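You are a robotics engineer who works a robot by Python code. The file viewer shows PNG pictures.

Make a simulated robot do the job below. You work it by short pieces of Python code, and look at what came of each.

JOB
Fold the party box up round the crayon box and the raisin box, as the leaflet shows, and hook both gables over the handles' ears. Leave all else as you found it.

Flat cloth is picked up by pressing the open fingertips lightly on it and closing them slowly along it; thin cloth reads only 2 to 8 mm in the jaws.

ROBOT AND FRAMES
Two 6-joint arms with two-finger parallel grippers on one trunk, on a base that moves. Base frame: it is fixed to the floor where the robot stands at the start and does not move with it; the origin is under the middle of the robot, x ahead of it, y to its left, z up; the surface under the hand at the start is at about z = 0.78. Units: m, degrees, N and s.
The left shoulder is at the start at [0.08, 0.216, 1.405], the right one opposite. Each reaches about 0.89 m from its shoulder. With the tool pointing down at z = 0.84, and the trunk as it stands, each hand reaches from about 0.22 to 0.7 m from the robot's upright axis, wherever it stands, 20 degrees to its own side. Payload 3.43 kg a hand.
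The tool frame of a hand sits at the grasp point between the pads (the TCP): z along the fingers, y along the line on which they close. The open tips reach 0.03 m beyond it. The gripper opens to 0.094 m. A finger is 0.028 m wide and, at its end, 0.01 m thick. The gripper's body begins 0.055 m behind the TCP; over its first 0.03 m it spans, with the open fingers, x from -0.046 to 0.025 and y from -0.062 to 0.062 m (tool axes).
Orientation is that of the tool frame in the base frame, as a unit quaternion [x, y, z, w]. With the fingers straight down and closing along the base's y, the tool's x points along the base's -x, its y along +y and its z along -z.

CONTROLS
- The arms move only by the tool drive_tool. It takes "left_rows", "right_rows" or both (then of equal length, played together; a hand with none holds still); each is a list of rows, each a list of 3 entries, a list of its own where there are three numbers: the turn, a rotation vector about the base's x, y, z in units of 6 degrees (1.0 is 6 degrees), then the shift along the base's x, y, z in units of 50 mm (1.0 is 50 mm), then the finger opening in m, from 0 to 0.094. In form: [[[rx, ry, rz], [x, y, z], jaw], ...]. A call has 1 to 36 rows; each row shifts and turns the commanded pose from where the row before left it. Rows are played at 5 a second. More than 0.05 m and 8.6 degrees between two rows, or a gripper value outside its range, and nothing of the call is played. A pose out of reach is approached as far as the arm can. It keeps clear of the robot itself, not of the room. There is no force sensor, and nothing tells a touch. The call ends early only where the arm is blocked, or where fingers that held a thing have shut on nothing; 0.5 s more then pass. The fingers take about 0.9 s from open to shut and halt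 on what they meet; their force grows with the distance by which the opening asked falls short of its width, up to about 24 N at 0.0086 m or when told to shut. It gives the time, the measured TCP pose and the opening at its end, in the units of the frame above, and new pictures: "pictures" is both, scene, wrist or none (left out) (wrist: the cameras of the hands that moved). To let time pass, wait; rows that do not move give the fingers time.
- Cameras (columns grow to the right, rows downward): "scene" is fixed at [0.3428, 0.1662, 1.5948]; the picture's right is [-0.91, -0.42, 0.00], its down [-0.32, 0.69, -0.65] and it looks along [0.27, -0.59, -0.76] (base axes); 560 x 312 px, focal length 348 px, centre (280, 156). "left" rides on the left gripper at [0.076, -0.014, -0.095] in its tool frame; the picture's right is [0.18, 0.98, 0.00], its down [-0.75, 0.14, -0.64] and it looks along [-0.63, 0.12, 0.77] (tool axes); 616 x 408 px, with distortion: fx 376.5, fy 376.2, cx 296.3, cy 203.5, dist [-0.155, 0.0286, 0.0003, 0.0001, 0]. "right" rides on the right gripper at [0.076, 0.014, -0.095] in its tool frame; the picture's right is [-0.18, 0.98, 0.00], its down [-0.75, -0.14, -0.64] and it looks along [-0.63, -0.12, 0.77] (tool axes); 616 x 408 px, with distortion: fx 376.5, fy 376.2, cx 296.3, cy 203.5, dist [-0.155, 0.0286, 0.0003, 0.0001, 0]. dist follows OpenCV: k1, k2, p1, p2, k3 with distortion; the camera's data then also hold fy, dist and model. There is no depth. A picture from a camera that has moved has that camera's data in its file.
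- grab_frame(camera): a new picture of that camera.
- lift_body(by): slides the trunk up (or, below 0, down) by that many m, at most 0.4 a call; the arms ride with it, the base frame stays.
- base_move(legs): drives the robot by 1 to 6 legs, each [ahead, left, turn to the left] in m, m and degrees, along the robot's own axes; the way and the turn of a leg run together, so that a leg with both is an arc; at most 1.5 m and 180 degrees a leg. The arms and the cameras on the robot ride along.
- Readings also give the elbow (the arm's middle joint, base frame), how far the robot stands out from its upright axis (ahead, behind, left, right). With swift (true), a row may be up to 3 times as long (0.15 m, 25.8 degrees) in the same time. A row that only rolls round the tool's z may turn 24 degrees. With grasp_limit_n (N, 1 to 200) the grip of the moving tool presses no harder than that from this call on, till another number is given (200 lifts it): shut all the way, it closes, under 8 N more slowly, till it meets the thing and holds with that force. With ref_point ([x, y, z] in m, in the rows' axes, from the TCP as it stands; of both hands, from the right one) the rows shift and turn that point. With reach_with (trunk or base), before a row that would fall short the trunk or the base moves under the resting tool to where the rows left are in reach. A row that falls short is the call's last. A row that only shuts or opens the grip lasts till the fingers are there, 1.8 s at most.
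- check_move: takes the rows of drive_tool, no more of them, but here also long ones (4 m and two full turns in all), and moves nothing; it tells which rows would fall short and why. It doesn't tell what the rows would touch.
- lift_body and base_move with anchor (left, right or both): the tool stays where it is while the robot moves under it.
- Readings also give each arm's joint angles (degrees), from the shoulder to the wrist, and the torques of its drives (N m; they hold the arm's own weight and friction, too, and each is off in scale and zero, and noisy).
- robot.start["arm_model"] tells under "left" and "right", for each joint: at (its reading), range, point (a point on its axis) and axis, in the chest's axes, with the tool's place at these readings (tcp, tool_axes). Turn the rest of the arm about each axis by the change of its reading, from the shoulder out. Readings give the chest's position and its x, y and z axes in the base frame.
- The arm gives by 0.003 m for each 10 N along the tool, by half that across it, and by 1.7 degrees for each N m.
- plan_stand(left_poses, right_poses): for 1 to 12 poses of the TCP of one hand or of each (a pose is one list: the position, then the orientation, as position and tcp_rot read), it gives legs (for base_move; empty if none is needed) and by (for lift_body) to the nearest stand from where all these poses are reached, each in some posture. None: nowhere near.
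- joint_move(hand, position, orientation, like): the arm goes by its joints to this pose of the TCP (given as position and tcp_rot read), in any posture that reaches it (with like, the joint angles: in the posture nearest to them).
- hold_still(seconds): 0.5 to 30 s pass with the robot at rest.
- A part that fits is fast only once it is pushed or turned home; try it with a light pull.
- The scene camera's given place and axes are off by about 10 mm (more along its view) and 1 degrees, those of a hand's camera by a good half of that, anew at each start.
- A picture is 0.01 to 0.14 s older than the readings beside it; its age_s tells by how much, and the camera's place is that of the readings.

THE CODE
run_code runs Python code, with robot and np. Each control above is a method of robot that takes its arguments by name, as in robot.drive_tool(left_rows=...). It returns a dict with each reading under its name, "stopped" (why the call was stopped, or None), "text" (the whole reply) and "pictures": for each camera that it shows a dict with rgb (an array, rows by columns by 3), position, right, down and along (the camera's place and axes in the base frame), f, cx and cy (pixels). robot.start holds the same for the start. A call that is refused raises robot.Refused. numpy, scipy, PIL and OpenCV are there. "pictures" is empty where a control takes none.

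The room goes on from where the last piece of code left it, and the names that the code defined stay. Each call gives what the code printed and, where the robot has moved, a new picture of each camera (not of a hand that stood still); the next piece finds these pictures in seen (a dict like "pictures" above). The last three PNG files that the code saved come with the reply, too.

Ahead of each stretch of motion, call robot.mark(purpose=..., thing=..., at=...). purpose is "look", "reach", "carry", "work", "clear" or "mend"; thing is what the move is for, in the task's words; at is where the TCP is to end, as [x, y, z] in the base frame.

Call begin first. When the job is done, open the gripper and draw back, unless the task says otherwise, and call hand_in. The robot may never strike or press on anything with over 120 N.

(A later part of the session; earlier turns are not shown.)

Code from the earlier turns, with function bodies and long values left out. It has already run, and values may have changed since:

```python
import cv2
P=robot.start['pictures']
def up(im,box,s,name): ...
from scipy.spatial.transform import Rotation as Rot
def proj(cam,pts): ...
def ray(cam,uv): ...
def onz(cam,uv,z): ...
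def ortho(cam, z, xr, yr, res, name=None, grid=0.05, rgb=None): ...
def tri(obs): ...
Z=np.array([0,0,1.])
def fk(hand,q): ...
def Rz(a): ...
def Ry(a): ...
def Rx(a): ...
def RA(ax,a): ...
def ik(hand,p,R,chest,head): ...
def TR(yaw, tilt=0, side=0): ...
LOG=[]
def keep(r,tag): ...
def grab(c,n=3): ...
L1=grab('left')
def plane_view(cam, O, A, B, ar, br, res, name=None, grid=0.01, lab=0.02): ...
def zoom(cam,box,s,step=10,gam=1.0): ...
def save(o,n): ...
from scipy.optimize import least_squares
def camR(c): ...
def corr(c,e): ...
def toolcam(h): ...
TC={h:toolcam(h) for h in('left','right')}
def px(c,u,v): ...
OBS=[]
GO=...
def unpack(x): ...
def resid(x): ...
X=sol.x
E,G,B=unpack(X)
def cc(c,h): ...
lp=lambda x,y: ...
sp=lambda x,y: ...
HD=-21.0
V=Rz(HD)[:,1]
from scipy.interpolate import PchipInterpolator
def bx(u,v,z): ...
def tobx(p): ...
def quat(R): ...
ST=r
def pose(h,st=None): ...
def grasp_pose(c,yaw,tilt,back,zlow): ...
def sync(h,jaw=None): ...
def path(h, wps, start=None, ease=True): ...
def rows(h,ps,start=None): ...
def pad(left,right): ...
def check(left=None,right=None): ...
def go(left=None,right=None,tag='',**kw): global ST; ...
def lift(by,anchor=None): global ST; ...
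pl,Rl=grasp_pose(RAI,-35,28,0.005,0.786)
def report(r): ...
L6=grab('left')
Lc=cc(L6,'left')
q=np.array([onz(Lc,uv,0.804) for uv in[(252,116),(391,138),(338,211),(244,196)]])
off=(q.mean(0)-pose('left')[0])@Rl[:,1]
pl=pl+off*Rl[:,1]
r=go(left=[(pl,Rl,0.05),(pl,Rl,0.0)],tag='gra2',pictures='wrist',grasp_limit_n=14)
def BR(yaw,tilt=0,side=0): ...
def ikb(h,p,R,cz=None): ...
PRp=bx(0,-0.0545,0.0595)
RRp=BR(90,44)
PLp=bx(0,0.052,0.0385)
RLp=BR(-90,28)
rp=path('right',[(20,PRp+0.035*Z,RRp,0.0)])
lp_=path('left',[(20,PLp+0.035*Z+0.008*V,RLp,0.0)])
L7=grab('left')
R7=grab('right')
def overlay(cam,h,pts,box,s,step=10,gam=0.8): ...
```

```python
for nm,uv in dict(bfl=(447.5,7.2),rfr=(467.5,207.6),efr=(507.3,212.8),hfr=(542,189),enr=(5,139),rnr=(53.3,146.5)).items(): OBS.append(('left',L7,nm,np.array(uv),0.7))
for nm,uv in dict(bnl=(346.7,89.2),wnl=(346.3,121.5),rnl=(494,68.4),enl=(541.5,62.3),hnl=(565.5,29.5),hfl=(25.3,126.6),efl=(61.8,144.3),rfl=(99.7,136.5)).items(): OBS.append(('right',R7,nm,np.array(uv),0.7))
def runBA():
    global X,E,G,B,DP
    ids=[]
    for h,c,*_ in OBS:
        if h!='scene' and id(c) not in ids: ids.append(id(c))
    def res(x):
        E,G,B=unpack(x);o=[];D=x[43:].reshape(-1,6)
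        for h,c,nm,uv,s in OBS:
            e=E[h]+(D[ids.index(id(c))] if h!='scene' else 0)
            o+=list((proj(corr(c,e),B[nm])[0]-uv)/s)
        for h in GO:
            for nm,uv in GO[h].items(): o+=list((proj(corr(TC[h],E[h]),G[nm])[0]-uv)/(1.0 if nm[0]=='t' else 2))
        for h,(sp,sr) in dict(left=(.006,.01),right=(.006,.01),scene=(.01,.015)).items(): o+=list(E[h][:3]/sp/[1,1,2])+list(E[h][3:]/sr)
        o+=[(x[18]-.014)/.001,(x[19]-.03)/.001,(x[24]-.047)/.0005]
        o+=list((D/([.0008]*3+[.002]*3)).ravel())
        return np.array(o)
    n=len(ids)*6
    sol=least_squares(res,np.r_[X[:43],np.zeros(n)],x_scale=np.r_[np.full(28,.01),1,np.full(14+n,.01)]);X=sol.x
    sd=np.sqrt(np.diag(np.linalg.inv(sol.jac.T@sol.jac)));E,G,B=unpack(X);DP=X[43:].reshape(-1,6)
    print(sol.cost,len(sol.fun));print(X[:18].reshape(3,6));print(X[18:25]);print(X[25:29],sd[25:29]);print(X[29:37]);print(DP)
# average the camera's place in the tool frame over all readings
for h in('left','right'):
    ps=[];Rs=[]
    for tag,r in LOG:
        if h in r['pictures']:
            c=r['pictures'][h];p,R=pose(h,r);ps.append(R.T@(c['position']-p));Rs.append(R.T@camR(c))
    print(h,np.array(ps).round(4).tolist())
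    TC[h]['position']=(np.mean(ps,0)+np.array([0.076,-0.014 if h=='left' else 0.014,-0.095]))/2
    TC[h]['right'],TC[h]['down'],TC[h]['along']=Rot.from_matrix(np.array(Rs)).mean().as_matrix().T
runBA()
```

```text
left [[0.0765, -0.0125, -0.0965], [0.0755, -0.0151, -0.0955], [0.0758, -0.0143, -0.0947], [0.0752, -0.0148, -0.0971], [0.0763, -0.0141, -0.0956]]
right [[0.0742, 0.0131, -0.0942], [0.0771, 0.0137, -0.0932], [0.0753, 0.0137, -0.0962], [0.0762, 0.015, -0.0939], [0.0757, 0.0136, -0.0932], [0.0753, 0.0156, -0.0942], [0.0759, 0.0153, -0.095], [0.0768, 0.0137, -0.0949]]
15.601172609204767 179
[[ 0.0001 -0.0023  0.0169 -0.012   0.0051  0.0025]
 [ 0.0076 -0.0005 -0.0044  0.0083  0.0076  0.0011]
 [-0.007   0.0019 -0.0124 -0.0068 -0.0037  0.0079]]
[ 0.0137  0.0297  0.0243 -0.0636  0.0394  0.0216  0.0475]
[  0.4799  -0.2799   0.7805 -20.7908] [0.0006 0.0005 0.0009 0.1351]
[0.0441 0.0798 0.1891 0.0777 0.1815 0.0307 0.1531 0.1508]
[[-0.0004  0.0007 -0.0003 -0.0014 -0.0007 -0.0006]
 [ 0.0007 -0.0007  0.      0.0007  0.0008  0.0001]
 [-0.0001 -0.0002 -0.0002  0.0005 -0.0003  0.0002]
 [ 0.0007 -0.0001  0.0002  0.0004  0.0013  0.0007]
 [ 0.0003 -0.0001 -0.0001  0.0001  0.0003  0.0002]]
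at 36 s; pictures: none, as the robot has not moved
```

```python
ZT=0.779;C=np.array([0.4799,-0.2799,ZT]);HD=-20.8;U=Rz(HD)[:,0];V=Rz(HD)[:,1]
def first(x):
    if isinstance(x,str): return x
    return x[0][0],x[1]
for cz in (1.26,1.22,1.19,1.16):
    print(cz)
    print(' L press',first(ikb('left',bx(0,0.125,0.034),BR(-90,42),cz)))
    print(' R bar',first(ikb('right',bx(0.199,-0.005,0.03),BR(90),cz)),first(ikb('right',bx(0.199,-0.005,0.06),BR(90),cz)))
    for a in (20,45,70,90):
        Ra=RA(V,-a);p=bx(0.044,0,0)+Ra@(0.155*U+0.03*Z)
        print('  ',a,first(ikb('right',p,Ra@BR(90),cz)))
    print('  fin',first(ikb('right',bx(-0.035,0,0.113),Ra@BR(90),cz)))
plane_view(cc(L1,'left'),C+0.0015*Z,U,V,(0.13,0.22),(-0.1,0.1),0.0002,'a.png')
plane_view(cc(P['right'],'right'),C+0.0015*Z,U,V,(0.13,0.22),(-0.1,0.1),0.0002,'b.png')
plane_view(cc(L7,'left'),C+0.0015*Z,U,V,(0.13,0.22),(-0.1,0.1),0.0002,'c.png')
```

```text
1.26
 L press (([9, 9, 0, 98, 44, -108, -84], True), 'elbow z 0.908')
 R bar far 0.006 (([-21, 60, 0, 25, 0, -85, -70], True), 'elbow z 1.109')
   20 (([-24, 37, 0, 70, -8, -89, -67], True), 'elbow z 0.994')
   45 (([-30, 20, 0, 99, -21, -79, -64], True), 'elbow z 0.932')
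   70 (([-39, 4, 0, 112, -43, -59, -49], True), 'elbow z 0.901')
   90 (([-47, -7, 0, 110, -77, -48, -18], True), 'elbow z 0.896')
  fin (([-54, -12, 0, 108, -86, -54, -7], True), 'elbow z 0.898')
1.22
 L press (([9, 10, 0, 104, 46, -113, -79], True), 'elbow z 0.870')
 R bar (([-21, 59, 0, 29, 0, -88, -70], True), 'elbow z 1.062') (([-21, 57, 0, 37, 0, -95, -70], True), 'elbow z 1.055')
   20 (([-24, 39, 0, 74, -8, -95, -68], True), 'elbow z 0.961')
   45 (([-30, 23, 0, 103, -21, -85, -66], True), 'elbow z 0.900')
   70 (([-39, 6, 0, 117, -41, -65, -54], True), 'elbow z 0.864')
   90 (([-47, -5, 0, 116, -71, -50, -28], True), 'elbow z 0.856')
  fin (([-54, -12, 0, 114, -81, -55, -16], True), 'elbow z 0.858')
1.19
 L press (([9, 12, 0, 107, 48, -116, -75], False), 'elbow z 0.843')
 R bar (([-21, 57, 0, 37, 0, -95, -70], True), 'elbow z 1.025') (([-21, 57, 0, 42, 0, -100, -70], True), 'elbow z 1.026')
   20 (([-24, 41, 0, 77, -8, -99, -69], True), 'elbow z 0.939')
   45 (([-30, 25, 0, 105, -21, -89, -68], True), 'elbow z 0.878')
   70 (([-39, 8, 0, 120, -39, -69, -58], True), 'elbow z 0.837')
   90 (([-47, -4, 0, 120, -67, -52, -34], True), 'elbow z 0.826')
  fin (([-54, -11, 0, 119, -77, -56, -22], True), 'elbow z 0.827')
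1.16
 L press (([9, 14, 0, 110, 50, -120, -70], False), 'elbow z 0.817')
 R bar (([-21, 57, 0, 42, 0, -100, -70], True), 'elbow z 0.996') (([-21, 58, 0, 46, 0, -104, -70], True), 'elbow z 1.001')
   20 (([-24, 43, 0, 79, -8, -103, -69], True), 'elbow z 0.919')
   45 (([-30, 28, 0, 107, -21, -94, -69], True), 'elbow z 0.857')
   70 (([-39, 11, 0, 123, -38, -73, -62], True), 'elbow z 0.812')
   90 (([-47, -2, 0, 124, -63, -54, -41], True), 'elbow z 0.796')
  fin (([-54, -10, 0, 124, -73, -57, -29], True), 'elbow z 0.797')
at 36 s; pictures: a.png, b.png, c.png
```

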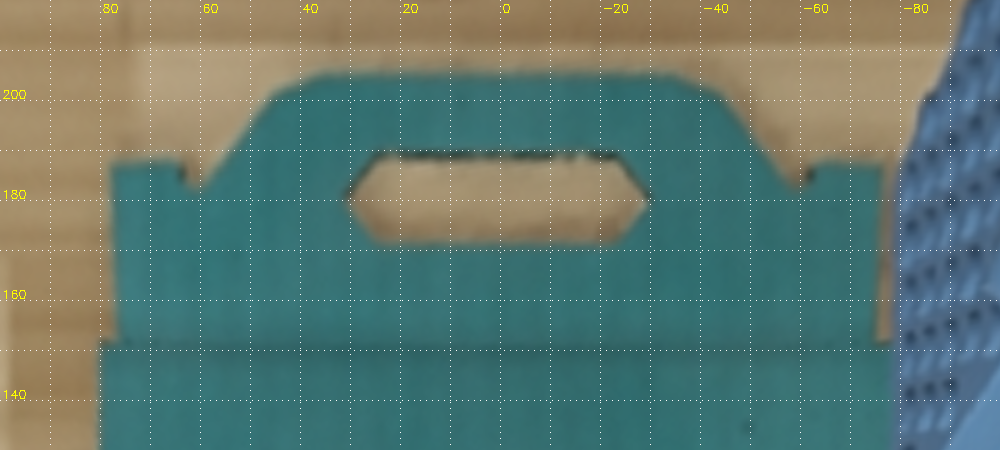

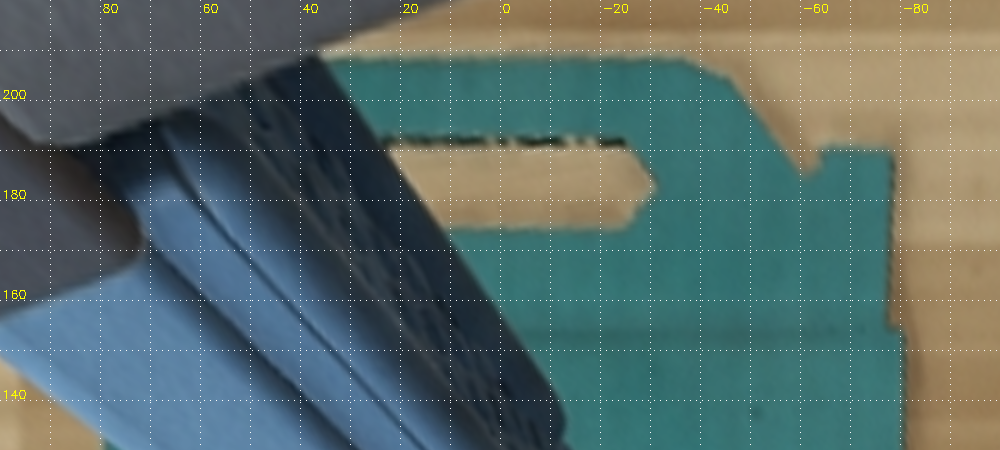

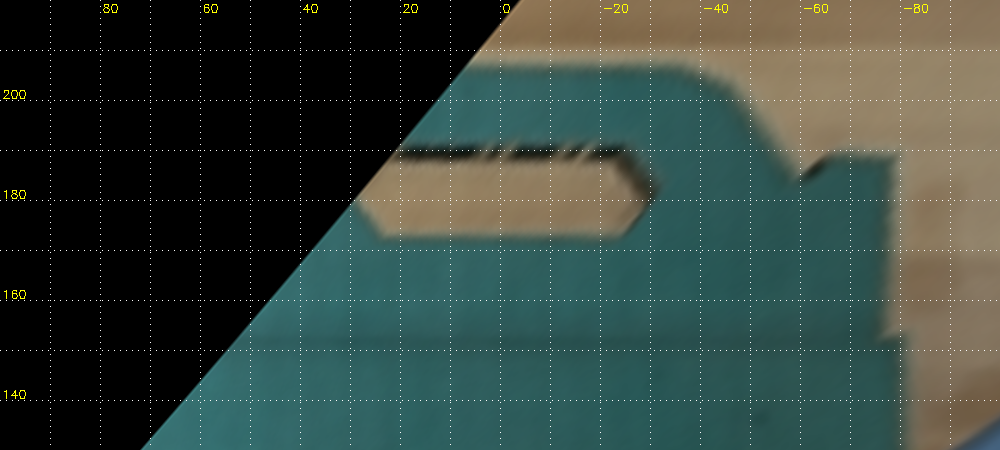

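```python
PRp=bx(0.001,-0.055,0.0605);RRp=BR(89.7,44);PLp=bx(0.001,0.051,0.039);RLp=BR(-90.3,28)
r=go(left=path('left',[(6,PLp,RLp,0.0)]),right=path('right',[(6,PRp,RRp,0.0)]),tag='set',pictures='wrist')
if not r['stopped']:
    robot.mark(purpose='clear',thing='crayon box and raisin box',at=PRp.tolist())
    go(left=[(PLp,RLp,0.06)],right=[(PRp,RRp,0.05)],tag='rel',pictures='wrist')
```

```text
t 37.9 stopped None chest [0.0239, -0.1176, 1.4151] []
left box [ 0.2 51.  39.1] err [-0.8 -0.   0.1] [-0.2  0.3  0.5] jaw 0.0371 [-7.6, 8.8, 0.0, 76.5, 28.4, -82.1, -84.9] [0.11, 12.0, -0.67, 7.41, 0.6, 0.32, -0.14]
right box [ -1.  -53.4  62. ] err [-2.   1.6  1.5] [-0.   0.   0.4] jaw 0.0194 [-4.7, 9.3, 0.0, 73.7, 44.4, -82.2, -91.9] [-0.54, 10.66, 0.05, 7.0, 0.74, 0.03, -0.16]
t 38.7 stopped None chest [0.0238, -0.1176, 1.4151] []
left box [-0.3 51.5 39.3] err [-1.3  0.5  0.3] [-0.4  0.3 -0.1] jaw 0.0602 [-7.4, 8.9, 0.0, 76.4, 28.4, -82.3, -85.5] [-0.26, 11.76, -0.81, 7.08, 0.53, 0.27, -0.18]
right box [ -2.  -56.5  60.4] err [-3.  -1.5 -0.1] [-0.   0.   0.4] jaw 0.0503 [-4.6, 9.3, 0.0, 73.8, 44.4, -82.2, -92.0] [-0.2, 10.85, -0.09, 6.85, 0.79, -0.06, -0.11]
at 39 s; pictures: scene, right, left
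```

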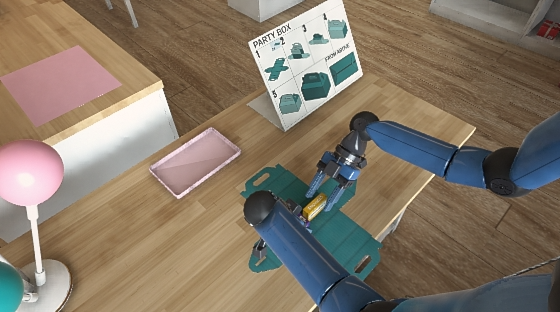

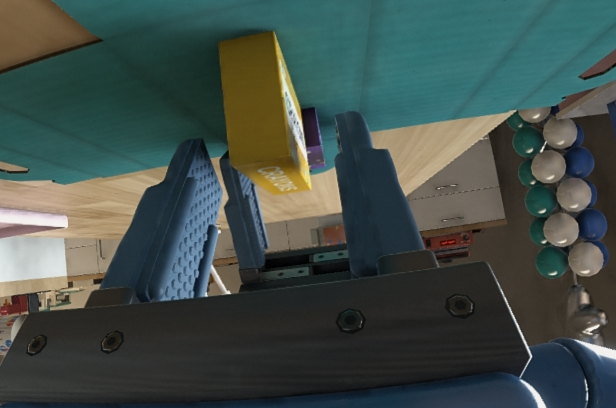

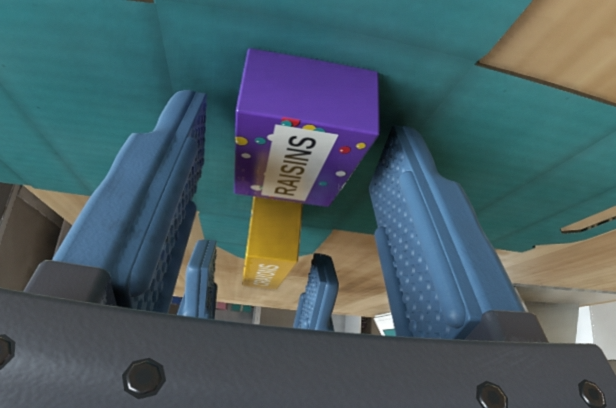

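```python
pi_=bx(0.14,-0.01,0.09);Ri=BR(89.7,8)
print(first(ikb('right',pi_,Ri)),first(ikb('right',pi_,Ri,1.22)))
PLh=bx(0.008,0.125,0.040);RLh=BR(-88,42)
print(first(ikb('left',PLh,RLh,1.22)))
rp=path('right',[(4,PRp+0.04*Z-0.005*V,BR(89.7,38),0.05),(9,pi_,Ri,0.025)])
lp_=path('left',[(3,PLp+0.012*Z+0.02*V,BR(-90,32),0.06),(6,PLh,RLh,0.06)])
check(left=lp_,right=rp)
robot.mark(purpose='reach',thing="party box's far handle and left end flap",at=bx(0.199,0,0.03).tolist())
r=go(left=lp_,right=rp,tag='tofar',pictures='wrist')
if not r['stopped']: lift(-0.192,'both')
```

```text
(([-20, 43, 0, 34, 8, -75, -73], True), 'elbow z 1.177') (([-20, 42, 0, 71, 8, -111, -68], True), 'elbow z 0.978')
(([9, 11, 0, 104, 46, -112, -77], True), 'elbow z 0.871')
left_rows 13 max deg 2.2 mm 12
right_rows 13 max deg 4.5 mm 25
every row is in reach
t 41.8 stopped None chest [0.0237, -0.1177, 1.4151] []
left box [  6.8 124.9  40.5] err [-1.2 -0.1  0.5] [0.1 0.3 0.1] jaw 0.0602 [8.4, 10.6, 0.0, 69.1, 41.9, -86.3, -100.9] [0.06, 12.38, -0.38, 6.5, 0.8, 0.04, -0.18]
right box [139.7  -8.   89.8] err [-0.3  2.  -0.2] [0.  0.1 0.5] jaw 0.0252 [-19.7, 42.4, 0.0, 36.2, 7.7, -76.1, -72.8] [-0.25, 19.26, 0.04, 6.6, -0.06, -0.03, -0.09]
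t 45.1 stopped None chest [0.0243, -0.117, 1.222] []
left box [  7.8 125.   40.6] err [-0.2  0.   0.6] [-0.   0.3  0.2] jaw 0.0602 [8.5, 10.9, 0.0, 103.7, 46.0, -111.8, -76.7] [0.03, 12.21, -0.62, 6.9, 0.66, 0.48, -0.2]
right box [139.8  -9.7  90.2] err [-0.2  0.3  0.2] [-0.1 -0.   0.5] jaw 0.0252 [-19.6, 42.1, 0.0, 71.7, 8.1, -110.9, -68.0] [-0.07, 19.05, 0.1, 6.24, 0.06, 0.19, -0.17]
at 45 s; pictures: scene, right, left
```

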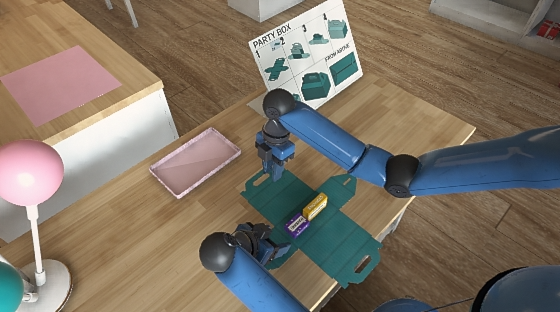

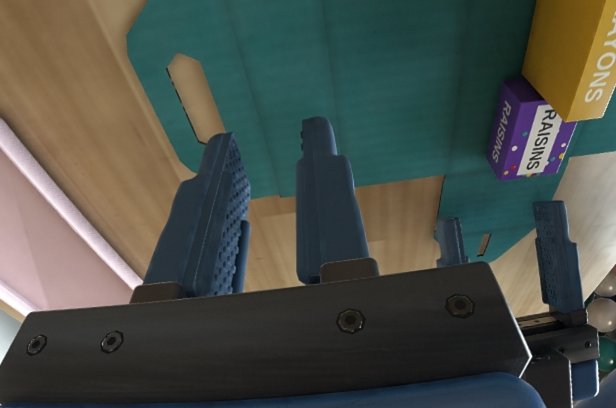

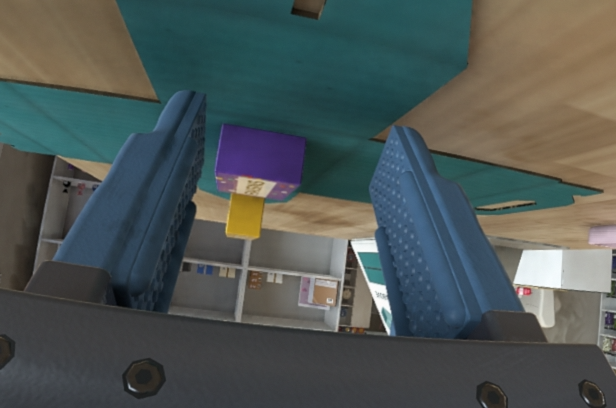

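```python
R8=grab('right');L8=grab('left')
PLh=bx(0.002,0.125,0.0305)
RB=BR(89.5,0);pb=bx(0.199,0.0,0.038)
go(left=path('left',[(4,PLh,RLh,0.06)]),right=path('right',[(5,pb+0.014*Z,RB,0.025),(3,pb,RB,0.025)]),tag='bar',pictures='wrist')
R9=grab('right');L9=grab('left')
plane_view(cc(R9,'right'),C+0.0015*Z,U,V,(0.15,0.24),(-0.07,0.09),0.00015,'a.png')
save(zoom(R9,(160,20,420,260),4,0,0.7),'b.png')
save(zoom(L9,(430,140,616,300),6,0,0.7),'c.png')
```

```text
t 47.2 stopped None chest [0.024, -0.1161, 1.2222] []
left box [  2.8 123.6  33.8] err [ 0.8 -1.4  3.3] [-0.4  0.   0.3] jaw 0.0602 [8.7, 9.7, 0.0, 103.9, 45.9, -111.0, -77.7] [-0.6, 6.51, -0.65, 4.12, -0.32, -0.7, -0.16]
right box [196.7   2.   37.6] err [-2.3  2.  -0.4] [0.3 0.1 0.4] jaw 0.0252 [-21.1, 58.0, 0.0, 31.5, 0.2, -89.5, -69.3] [0.0, 22.02, -0.27, 6.89, -0.06, 0.09, -0.13]
at 47 s; pictures: scene, right, left, a.png, b.png, c.png
```

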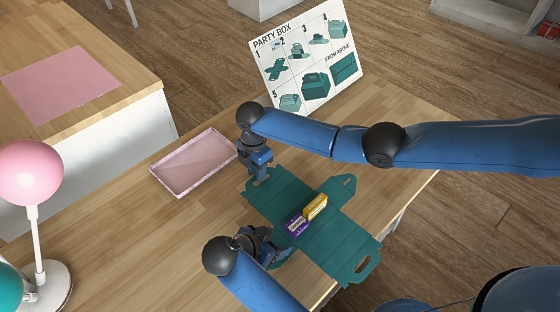

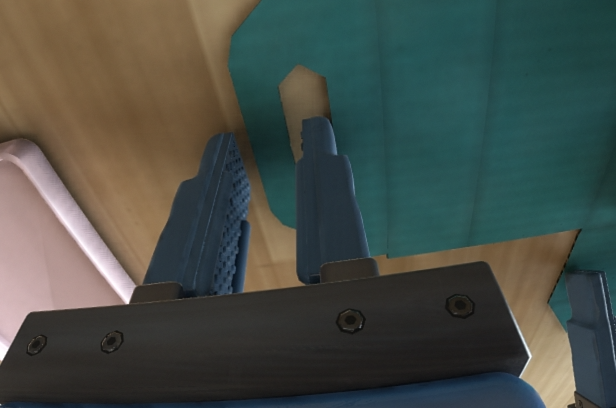

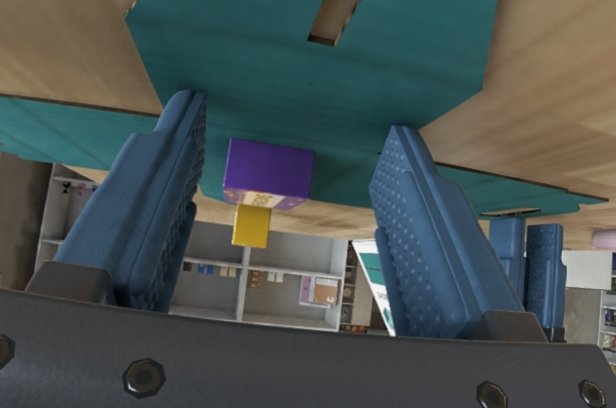

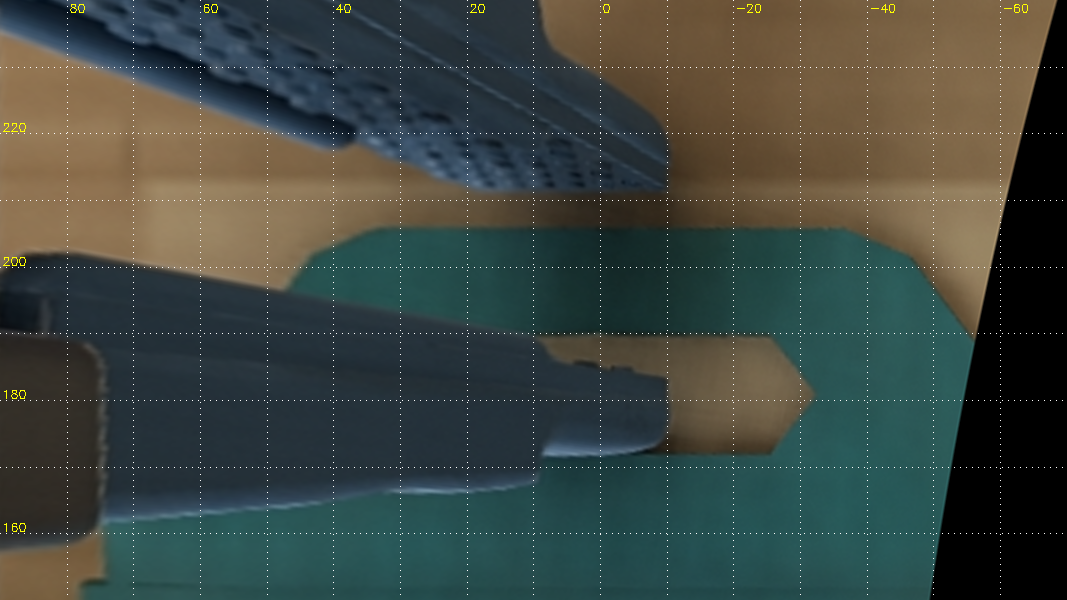

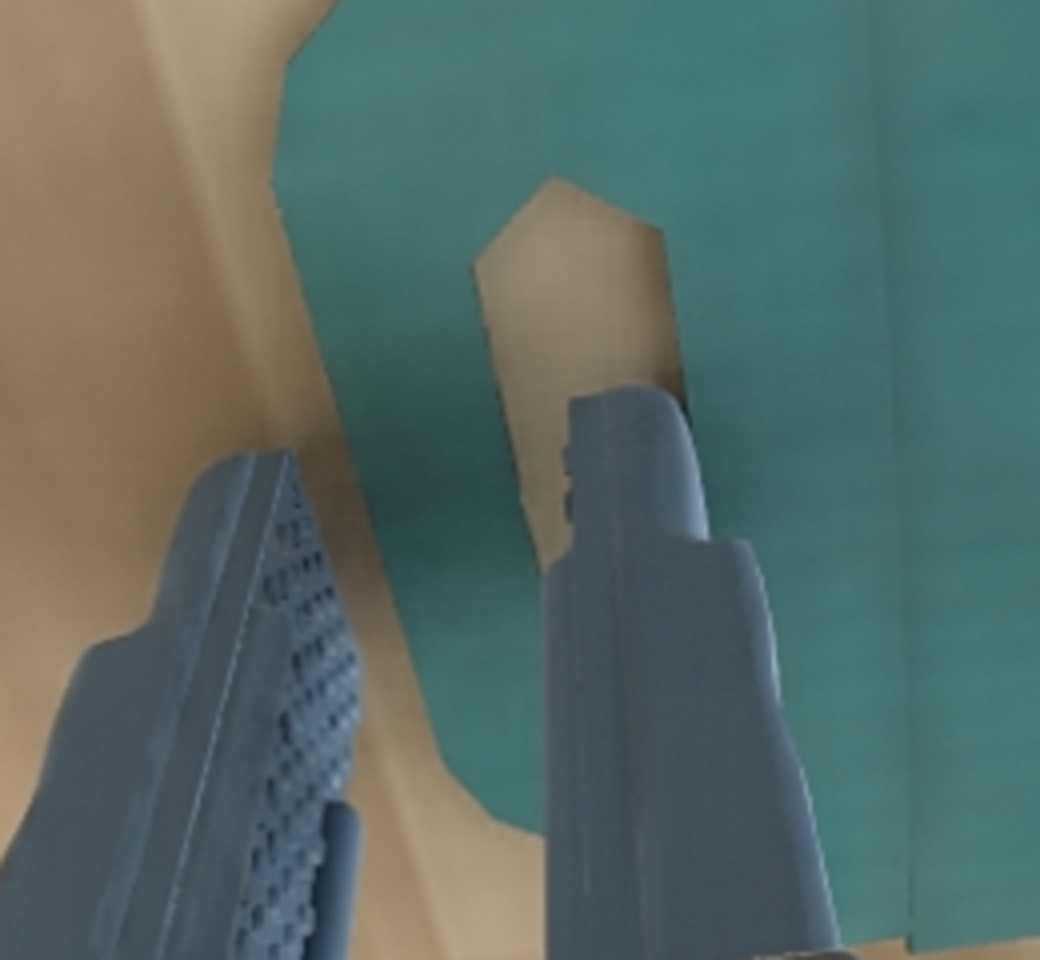

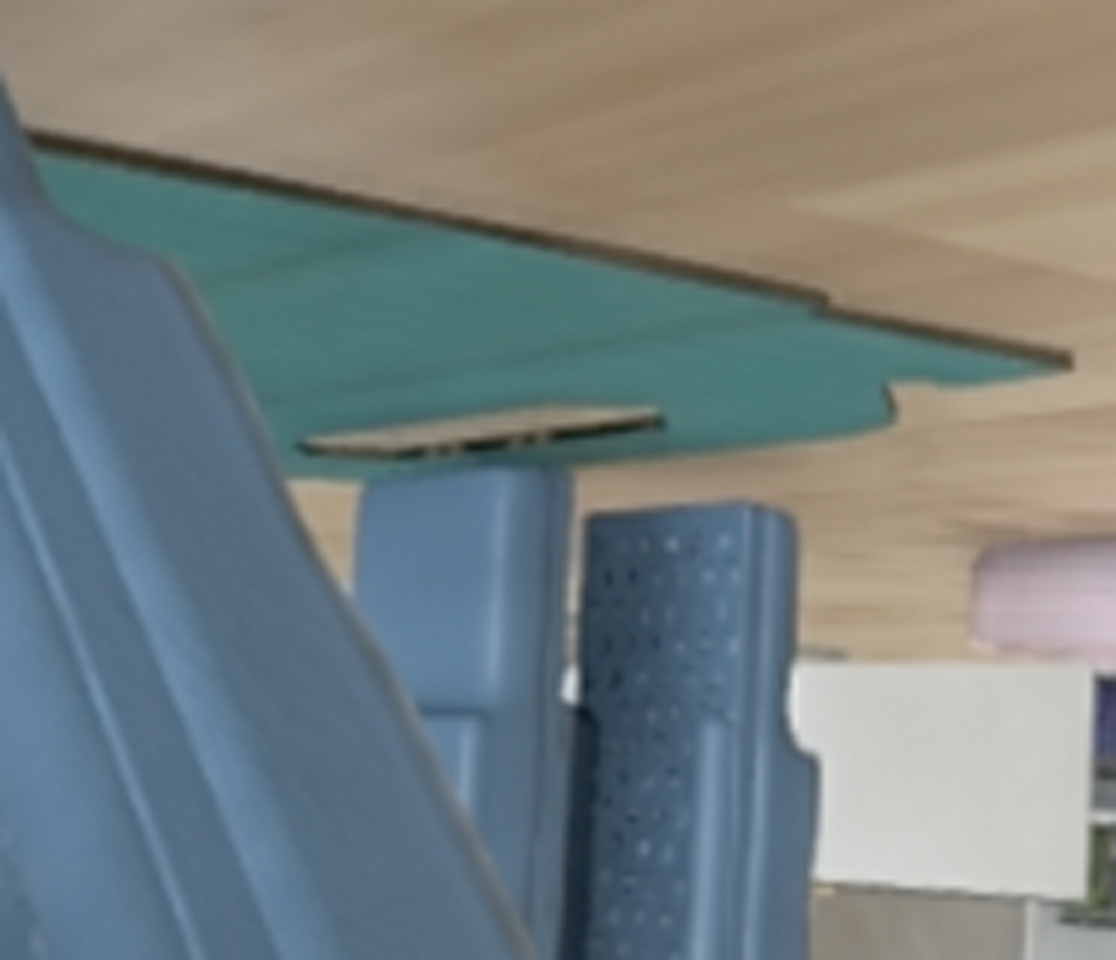

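```python
pb=bx(0.2012,-0.002,0.0283)
r=go(right=path('right',[(3,pb,RB,0.025)]),tag='bar2',pictures='wrist')
L9=grab('left');save(zoom(L9,(430,140,616,300),6,0,0.7),'c.png')
```

```text
t 48.2 stopped None chest [0.0226, -0.1168, 1.2221] []
left box [  1.6 125.6  34.7] err [-0.4  0.6  4.2] [-0.3 -0.1  0.4] jaw 0.0598 [8.7, 9.6, 0.0, 103.9, 45.9, -110.9, -77.7] [0.49, 7.32, -0.82, 4.34, -0.45, -0.51, -0.21]
right box [198.6  -0.6  31.7] err [-2.6  1.4  3.4] [0.3 0.  0.3] jaw 0.0245 [-20.9, 60.0, 0.0, 26.1, 0.1, -86.1, -69.4] [-0.36, 20.47, 0.17, 6.62, -0.34, 0.71, -0.14]
at 48 s; pictures: scene, right, c.png
```

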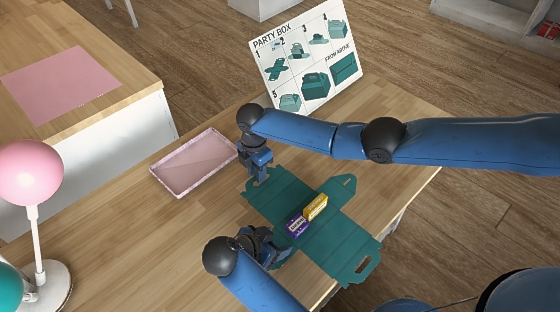

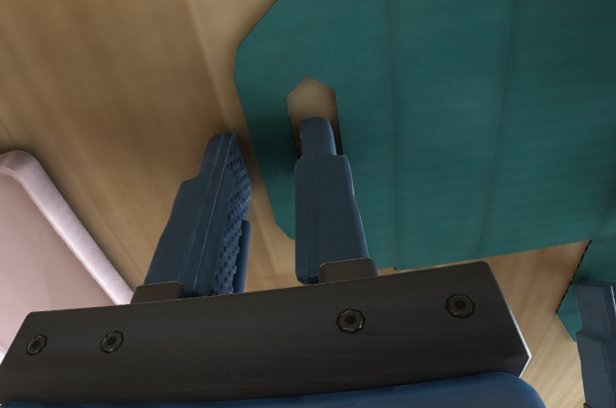

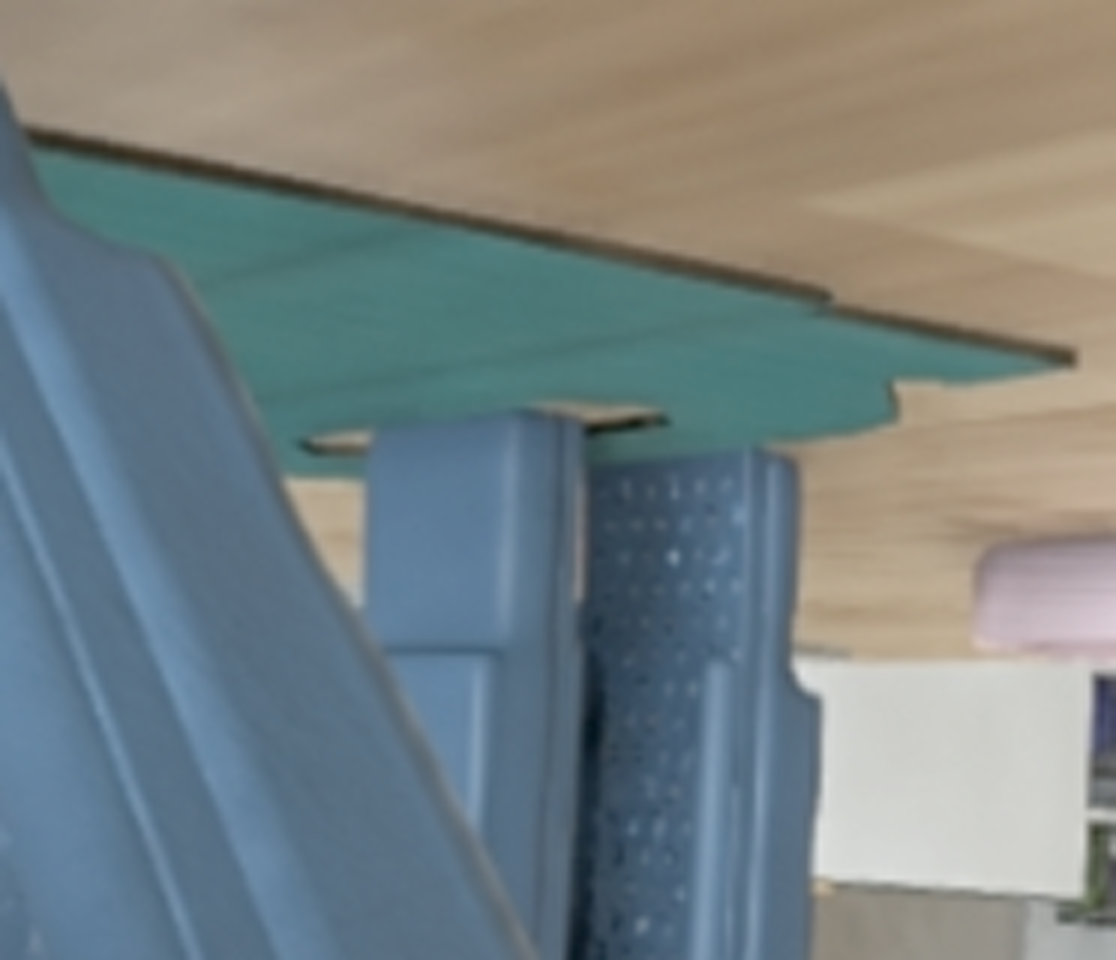

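```python
r=go(right=[(pb,RB,0.0)],tag='pinch',pictures='wrist',grasp_limit_n=16)
A0,HW,HR,HH=0.0435,0.0665,0.0425,0.0548
def chain(s,t1,t2,t3):
    # s=+1 far flap, -1 near flap: handle crease point and the handle's turn
    a=np.radians([t1,t1+t2]);u=A0+HW*np.cos(a[0])+HR*np.cos(a[1]);z=0.001+HW*np.sin(a[0])+HR*np.sin(a[1])
    return bx(s*u,0,z),RA(V,-s*(t1+t2+t3))
def flap_path(s,p0,R0_,ang0,wps,jaw=0.0):
    c0,Q0=chain(s,*ang0);T=np.cumsum([w[0] for w in wps]).tolist();Y=np.array([w[1] for w in wps],float)
    A=PchipInterpolator([T[0]-1]+T+[T[-1]+1],np.concatenate([Y[:1],Y,Y[-1:]]))(np.arange(1,T[-1]+1));o=[]
    for a in A:
        c,Q=chain(s,*a);Q=Q@Q0.T;o.append((c+Q@(p0-c0),Q@R0_,jaw))
    return o
pb0=pb+0.002*Z-0.001*U
if 0.012<r['right_opening']<0.02:
    ps=flap_path(1,pb0,RB,(0,0,0),[(0,(0,0,0)),(4,(5,12,0)),(5,(17,23,0))])
    check(right=ps)
    robot.mark(purpose='work',thing="party box's far wall, roof and handle",at=bx(-0.03,0,0.114).tolist())
    go(right=ps,tag='far1',pictures='wrist')
    save(zoom(grab('left'),(216,100,616,380),3,0,0.7),'c.png')
```

```text
t 49.2 stopped None chest [0.0229, -0.1168, 1.2221] []
left box [  1.6 125.7  34.7] err [-0.4  0.7  4.2] [-0.5 -0.1  0.3] jaw 0.0598 [8.8, 9.6, 0.0, 103.9, 46.0, -110.9, -77.7] [0.25, 7.85, -0.77, 3.79, -0.54, -0.5, -0.23]
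right box [198.4  -0.3  31.7] err [-2.8  1.7  3.4] [0.  0.  0.4] jaw 0.015 [-21.0, 59.7, 0.0, 26.6, 0.0, -86.4, -69.5] [1.06, 19.61, 0.25, 6.18, -0.46, 0.49, -0.12]
right_rows 9 max deg 6.0 mm 13
every row is in reach
t 51.5 stopped None chest [0.0232, -0.1173, 1.2216] []
left box [  1.3 125.8  34.6] err [-0.7  0.8  4.1] [-0.4  0.2 -0.2] jaw 0.0603 [8.8, 9.7, 0.0, 103.9, 46.0, -111.3, -77.9] [0.34, 7.82, -0.86, 3.84, -0.68, 0.2, -0.06]
right box [156.1  -3.2 101.6] err [-1.3 -1.2  0.7] [-0.3 -0.3  0.1] jaw 0.0149 [-28.1, 25.6, 0.0, 94.0, -17.5, -83.1, -65.8] [-1.7, 15.43, 0.19, 6.65, 0.04, 0.36, -0.08]
at 51 s; pictures: scene, right, c.png
```

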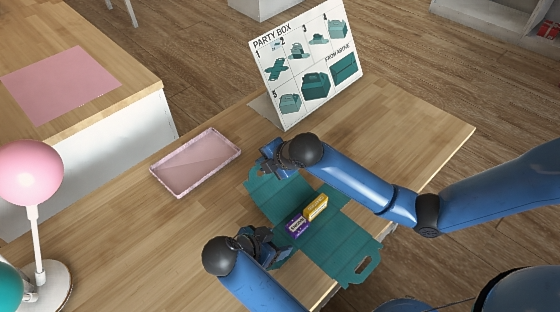

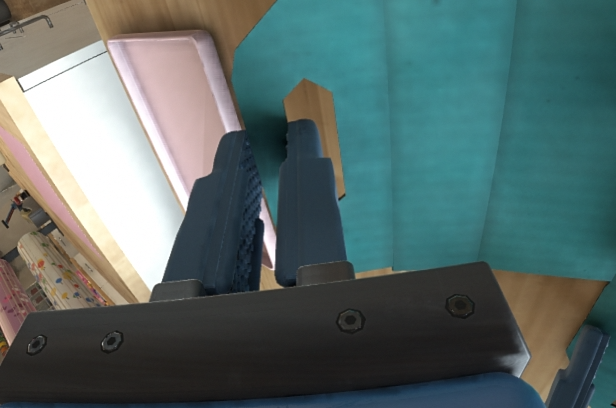

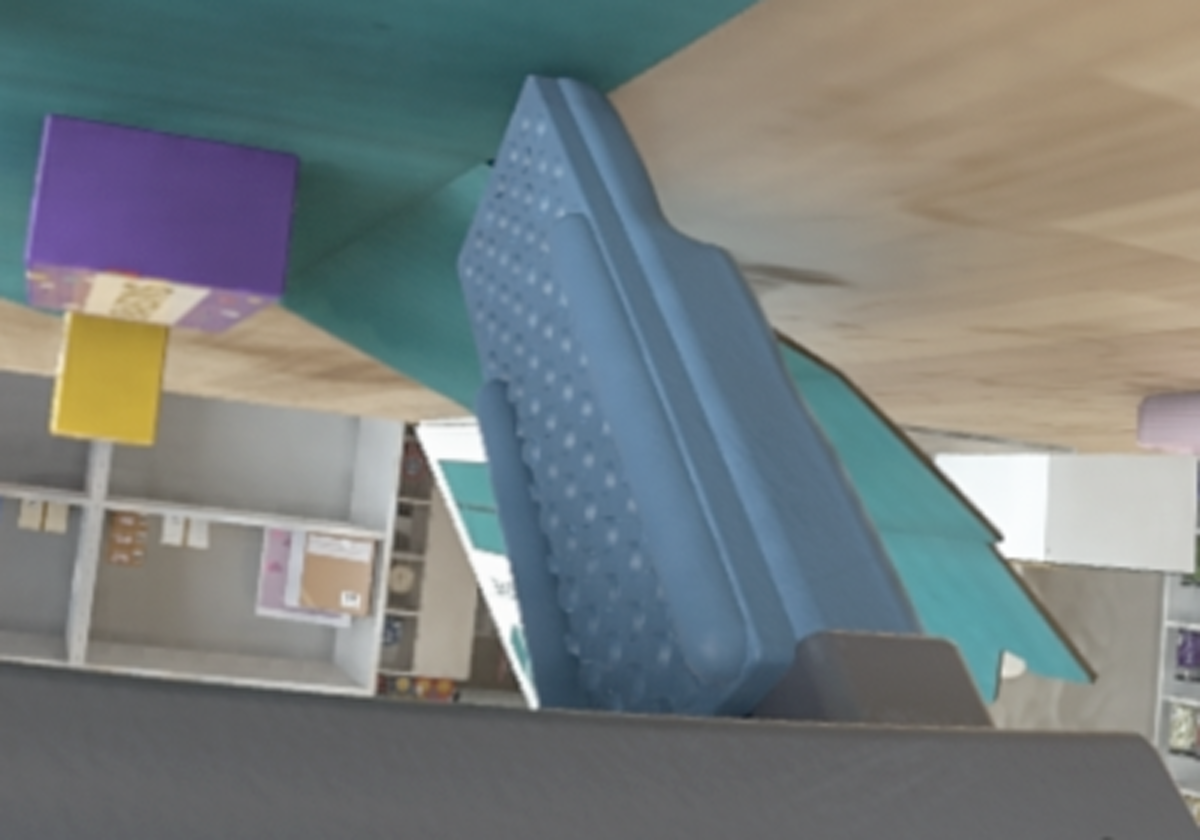

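```python
BL=0.0798;HE=0.071
def model(far=(0,0,0),near=(0,0,0),le=(0,0),re=(0,0),off=(0,0,0)):
    # polylines and named points of the box; off = (du, dv, yaw)
    Ls=[];N={};Q=Rz(off[2])
    def W(u,v,z): q=Q@[u,v,z];return bx(q[0]+off[0],q[1]+off[1],q[2])
    Ls.append([W(a*A0,b*BL,.001) for a,b in((1,1),(1,-1),(-1,-1),(-1,1),(1,1))])
    for s,t,n in((1,far,'f'),(-1,near,'n')):
        a=np.radians(np.cumsum(t));d=np.stack([np.cos(a),np.sin(a)],1);k0=np.array([A0,.001]);k1=k0+HW*d[0];k2=k1+HR*d[1]
        F=lambda k,v:W(s*k[0],v,k[1])
        Ls+=[[F(k0,BL),F(k1,BL),F(k1,-BL),F(k0,-BL)],[F(k1,BL),F(k2,BL),F(k2,-BL),F(k1,-BL)]]
        hs=[(0,.076),(.0365,.0777),(.0365,.064),(.0315,.062),(.0315,.058),(.050,.0445),(HH,.035)]
        Ls.append([F(k2+h*d[2],v) for h,v in hs]+[F(k2+h*d[2],-v) for h,v in hs[::-1]])
        Ls.append([F(k2+h*d[2],v) for h,v in[(.0205,.024),(.029,.0307),(.038,.024),(.038,-.024),(.029,-.0307),(.0205,-.024),(.0205,.024)]])
        for sv,m in((1,'l'),(-1,'r')):
            N['b'+n+m]=F(k0,sv*BL);N['k'+n+m]=F(k1,sv*BL);N['r'+n+m]=F(k2,sv*BL);N['e'+n+m]=F(k2+.0365*d[2],sv*.0777)
    for s,t,m in((1,le,'l'),(-1,re,'r')):
        a=np.radians(np.cumsum(t));d=np.stack([np.cos(a),np.sin(a)],1);k0=np.array([BL+.001,.001]);k1=k0+(HE-.002)*d[0]
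        F=lambda k,u:W(u,s*k[0],k[1])
        Ls.append([F(k0,.044),F(k1,.044),F(k1,-.044),F(k0,-.044)])
        gs=[(0,.044),(.048,.015),(.054,0)]
        Ls.append([F(k1+h*d[1],u) for h,u in gs]+[F(k1+h*d[1],-u) for h,u in gs[::-1]])
        Ls.append([F(k1+h*d[1],u) for h,u in[(.005,.0035),(.037,.0035),(.037,-.0035),(.005,-.0035),(.005,.0035)]])
        N['wf'+m]=F(k1,.044);N['wn'+m]=F(k1,-.044);N['g'+m]=F(k1+.054*d[1],0)
    return Ls,N
def draw(cam,h,Ls,box=None,s=2,step=0,gam=0.7,flip=False):
    box=box or (0,0,cam['rgb'].shape[1],cam['rgb'].shape[0]);o=zoom(cam,box,s,step,gam);c=cc(cam,h)
    for l in Ls:
        for a,b in zip(l[:-1],l[1:]):
            q=np.linspace(a,b,max(2,int(np.linalg.norm(b-a)/0.002)));d=q-c['position'];ok=(d@c['along'])>0.55*np.linalg.norm(d,axis=1)
            for uv in ((proj(c,q)-box[:2]+.5)*s)[ok]: cv2.circle(o,tuple(np.round(uv).astype(int).tolist()),1,(255,40,40),-1)
    return o[::-1,::-1] if flip else o
ps=flap_path(1,pb0,RB,(0,0,0),[(0,(17,23,0)),(9,(62,38,-20)),(9,(112,60,-82)),(7,(90,108,-110))])
check(right=ps)
go(right=ps,tag='far2',pictures='wrist')
Ls,N=model(far=(90,108,-110))
save(draw(grab('left'),'left',Ls,flip=True),'a.png');save(draw(grab('right'),'right',Ls),'b.png')
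```

```text
right_rows 25 max deg 5.9 mm 19
every row is in reach
t: 52.8
left_position: [0.526, -0.1627, 0.8139]
left_tcp_rot: [0.758, 0.542, -0.294, 0.211]
left_opening: 0.0602
left_joint angles: [8.8, 9.7, 0.0, 104.0, 46.2, -111.3, -77.8]
left_joint torques: [-0.23, 11.19, -0.81, 6.3, 0.42, 0.46, -0.17]
left_elbow: [0.2711, 0.0311, 0.8701]
right_position: [0.6169, -0.333, 0.8886]
right_tcp_rot: [-0.524, 0.765, -0.307, 0.213]
right_opening: 0.0001
right_joint angles: [-29.2, 23.4, 0.0, 97.6, -19.7, -81.6, -65.1]
right_joint torques: [0.31, 15.64, 0.22, 6.94, -0.38, 0.7, -0.16]
right_elbow: [0.1979, -0.3214, 0.9038]
right joints allow a turn about the tool's z of: [230.0, -100.0]
trunk travel left (down, up): [-0.554, 0.286]
robot x, y, heading: [0.0251, -0.1147, -21.1]
stands out: [0.659, 0.396, 0.367, 0.33]
chest position: [0.0246, -0.1174, 1.2225]
chest axes: [[0.9316, -0.3634, -0.0003], [0.3634, 0.9316, -0.0001], [0.0003, 0.0, 1.0]]
stopped in row 3 (right hand): the held thing left the tool; the commanded pose is now the measured one
t 52.8 stopped stopped in row 3 (right hand): the held thing left the tool; the commanded pose is now the measured one chest [0.0246, -0.1174, 1.2225] []
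left box [  1.5 125.9  34.9] err [-0.5  0.9  4.4] [-0.4  0.1 -0. ] jaw 0.0602 [8.8, 9.7, 0.0, 104.0, 46.2, -111.3, -77.8] [-0.23, 11.19, -0.81, 6.3, 0.42, 0.46, -0.17]
right box [146.9  -1.  109.6] err [171.5   1.    6.5] [15.5 41.3  0. ] jaw 0.0001 [-29.2, 23.4, 0.0, 97.6, -19.7, -81.6, -65.1] [0.31, 15.64, 0.22, 6.94, -0.38, 0.7, -0.16]
at 53 s; pictures: scene, right, a.png, b.png
```

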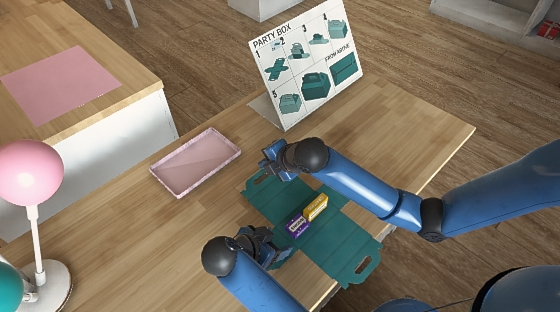

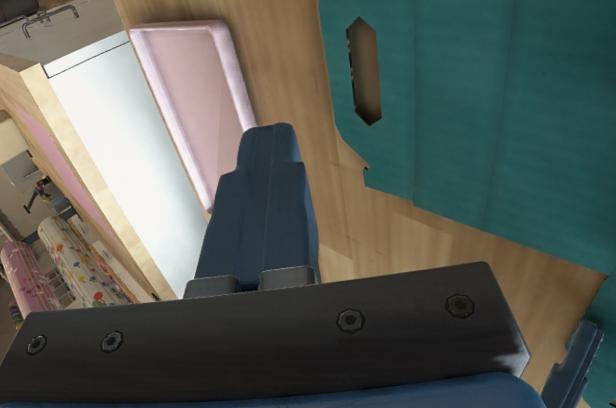

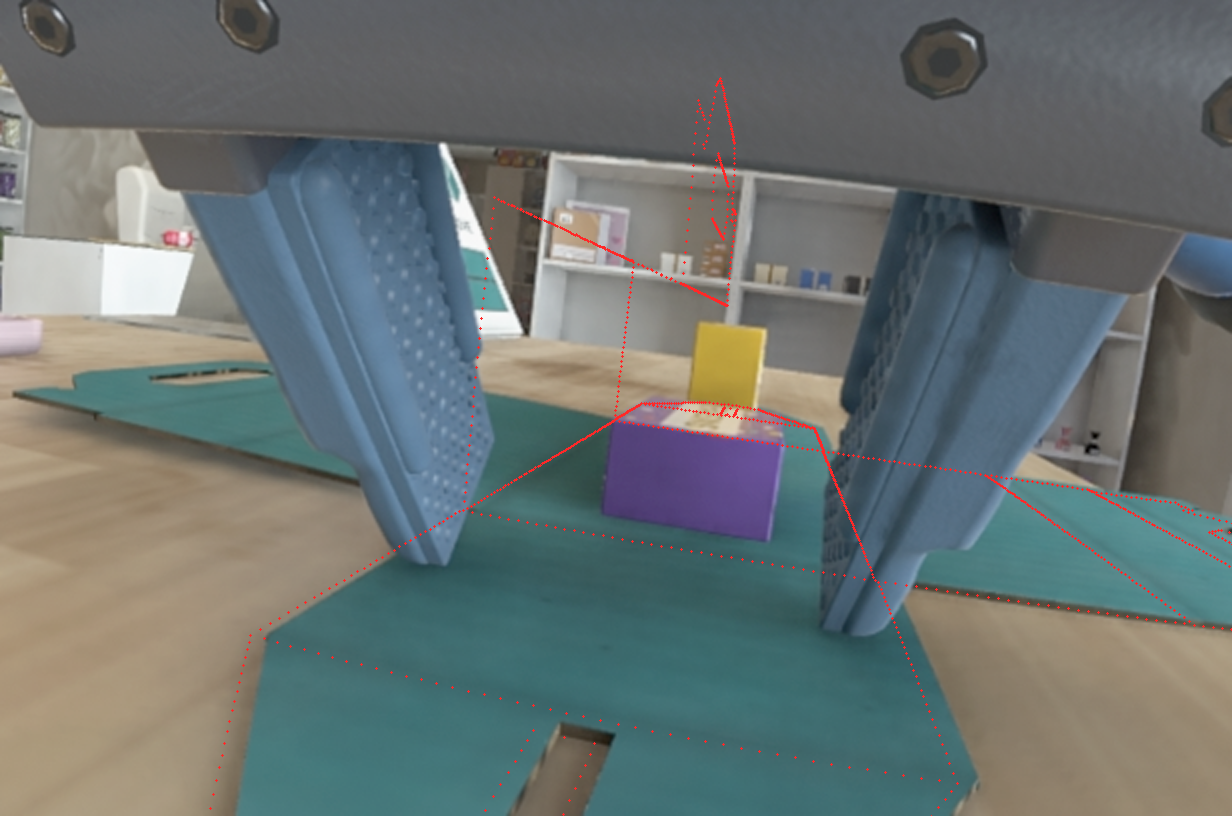

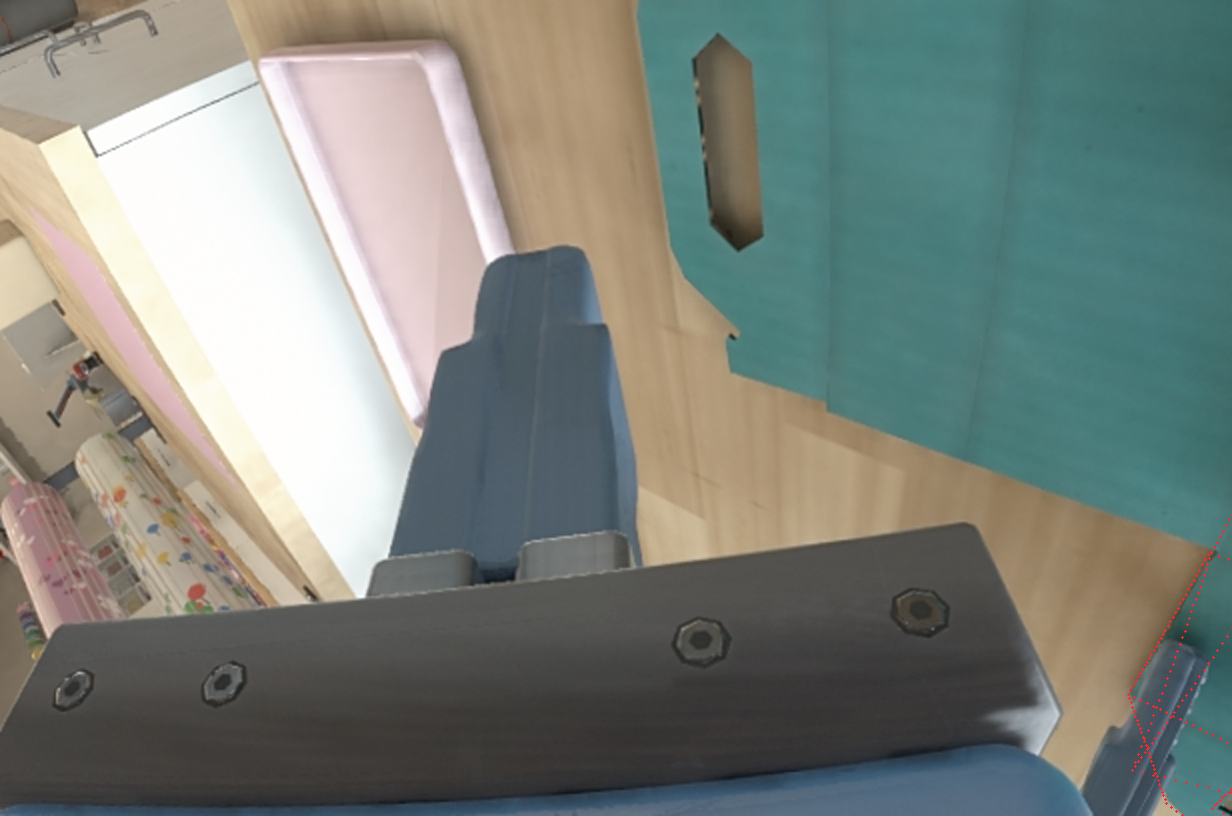

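```python
sync('right',0.0);sync('left',0.06)
L10=grab('left');R10=grab('right')
KEYS=['f1','f2','f3','n1','n2','n3','l1','l2','r1','r2','du','dv','yaw']
def mod(s): return model((s['f1'],s['f2'],s['f3']),(s['n1'],s['n2'],s['n3']),(s['l1'],s['l2']),(s['r1'],s['r2']),(s['du']/1000,s['dv']/1000,s['yaw']))
def fit(s0,free,obs,prior=30):
    def res(x):
        s=dict(s0);s.update(zip(free,x));N=mod(s)[1]
        return np.r_[np.concatenate([proj(cc(c,h),N[n])[0]-uv for c,h,n,uv in obs]),(x-[s0[k] for k in free])/prior]
    so=least_squares(res,[s0[k]+.01 for k in free]);s=dict(s0);s.update(zip(free,so.x.round(1).tolist()))
    print(s,np.round(so.fun[:2*len(obs)],1));return s
Z0={k:0. for k in KEYS}
fl=lambda x,y,s=2:(616-x/s-.5,408-y/s-.5)
s=fit(Z0,['f1','f2','f3','du','dv'],[(L10,'left','efl',fl(14,395)),(L10,'left','rfl',fl(97,416)),(R10,'right','efl',(365,186)),(R10,'right','rfl',(413.5,204.5)),(R10,'right','kfl',(483,231)),(R10,'right','bfl',(606,274))])
Ls,N=mod(s);print({k:np.round(tobx(N[k])*1000,1) for k in('kfl','rfl','efl')})
print(tobx(tri([(cc(L10,'left'),fl(14,394)),(cc(R10,'right'),(365,186))])[0]))
save(draw(L10,'left',Ls,flip=True),'a.png');save(draw(R10,'right',Ls),'b.png')
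```

```text
{'f1': 4.3, 'f2': -4.2, 'f3': 1.0, 'n1': 0.0, 'n2': 0.0, 'n3': 0.0, 'l1': 0.0, 'l2': 0.0, 'r1': 0.0, 'r2': 0.0, 'du': -1.2, 'dv': -2.6, 'yaw': 0.0} [ 2.4  0.9  1.1  0.4  0.4 -1.4  1.3  0.3 -1.6 -0.7  3.2 -0.8]
{'kfl': array([108.6,  77.2,   6. ]), 'rfl': array([151.1,  77.2,   6.1]), 'efl': array([187.6,  75.1,   6.8])}
[0.1867 0.075  0.0072]
at 53 s; pictures: a.png, b.png
```

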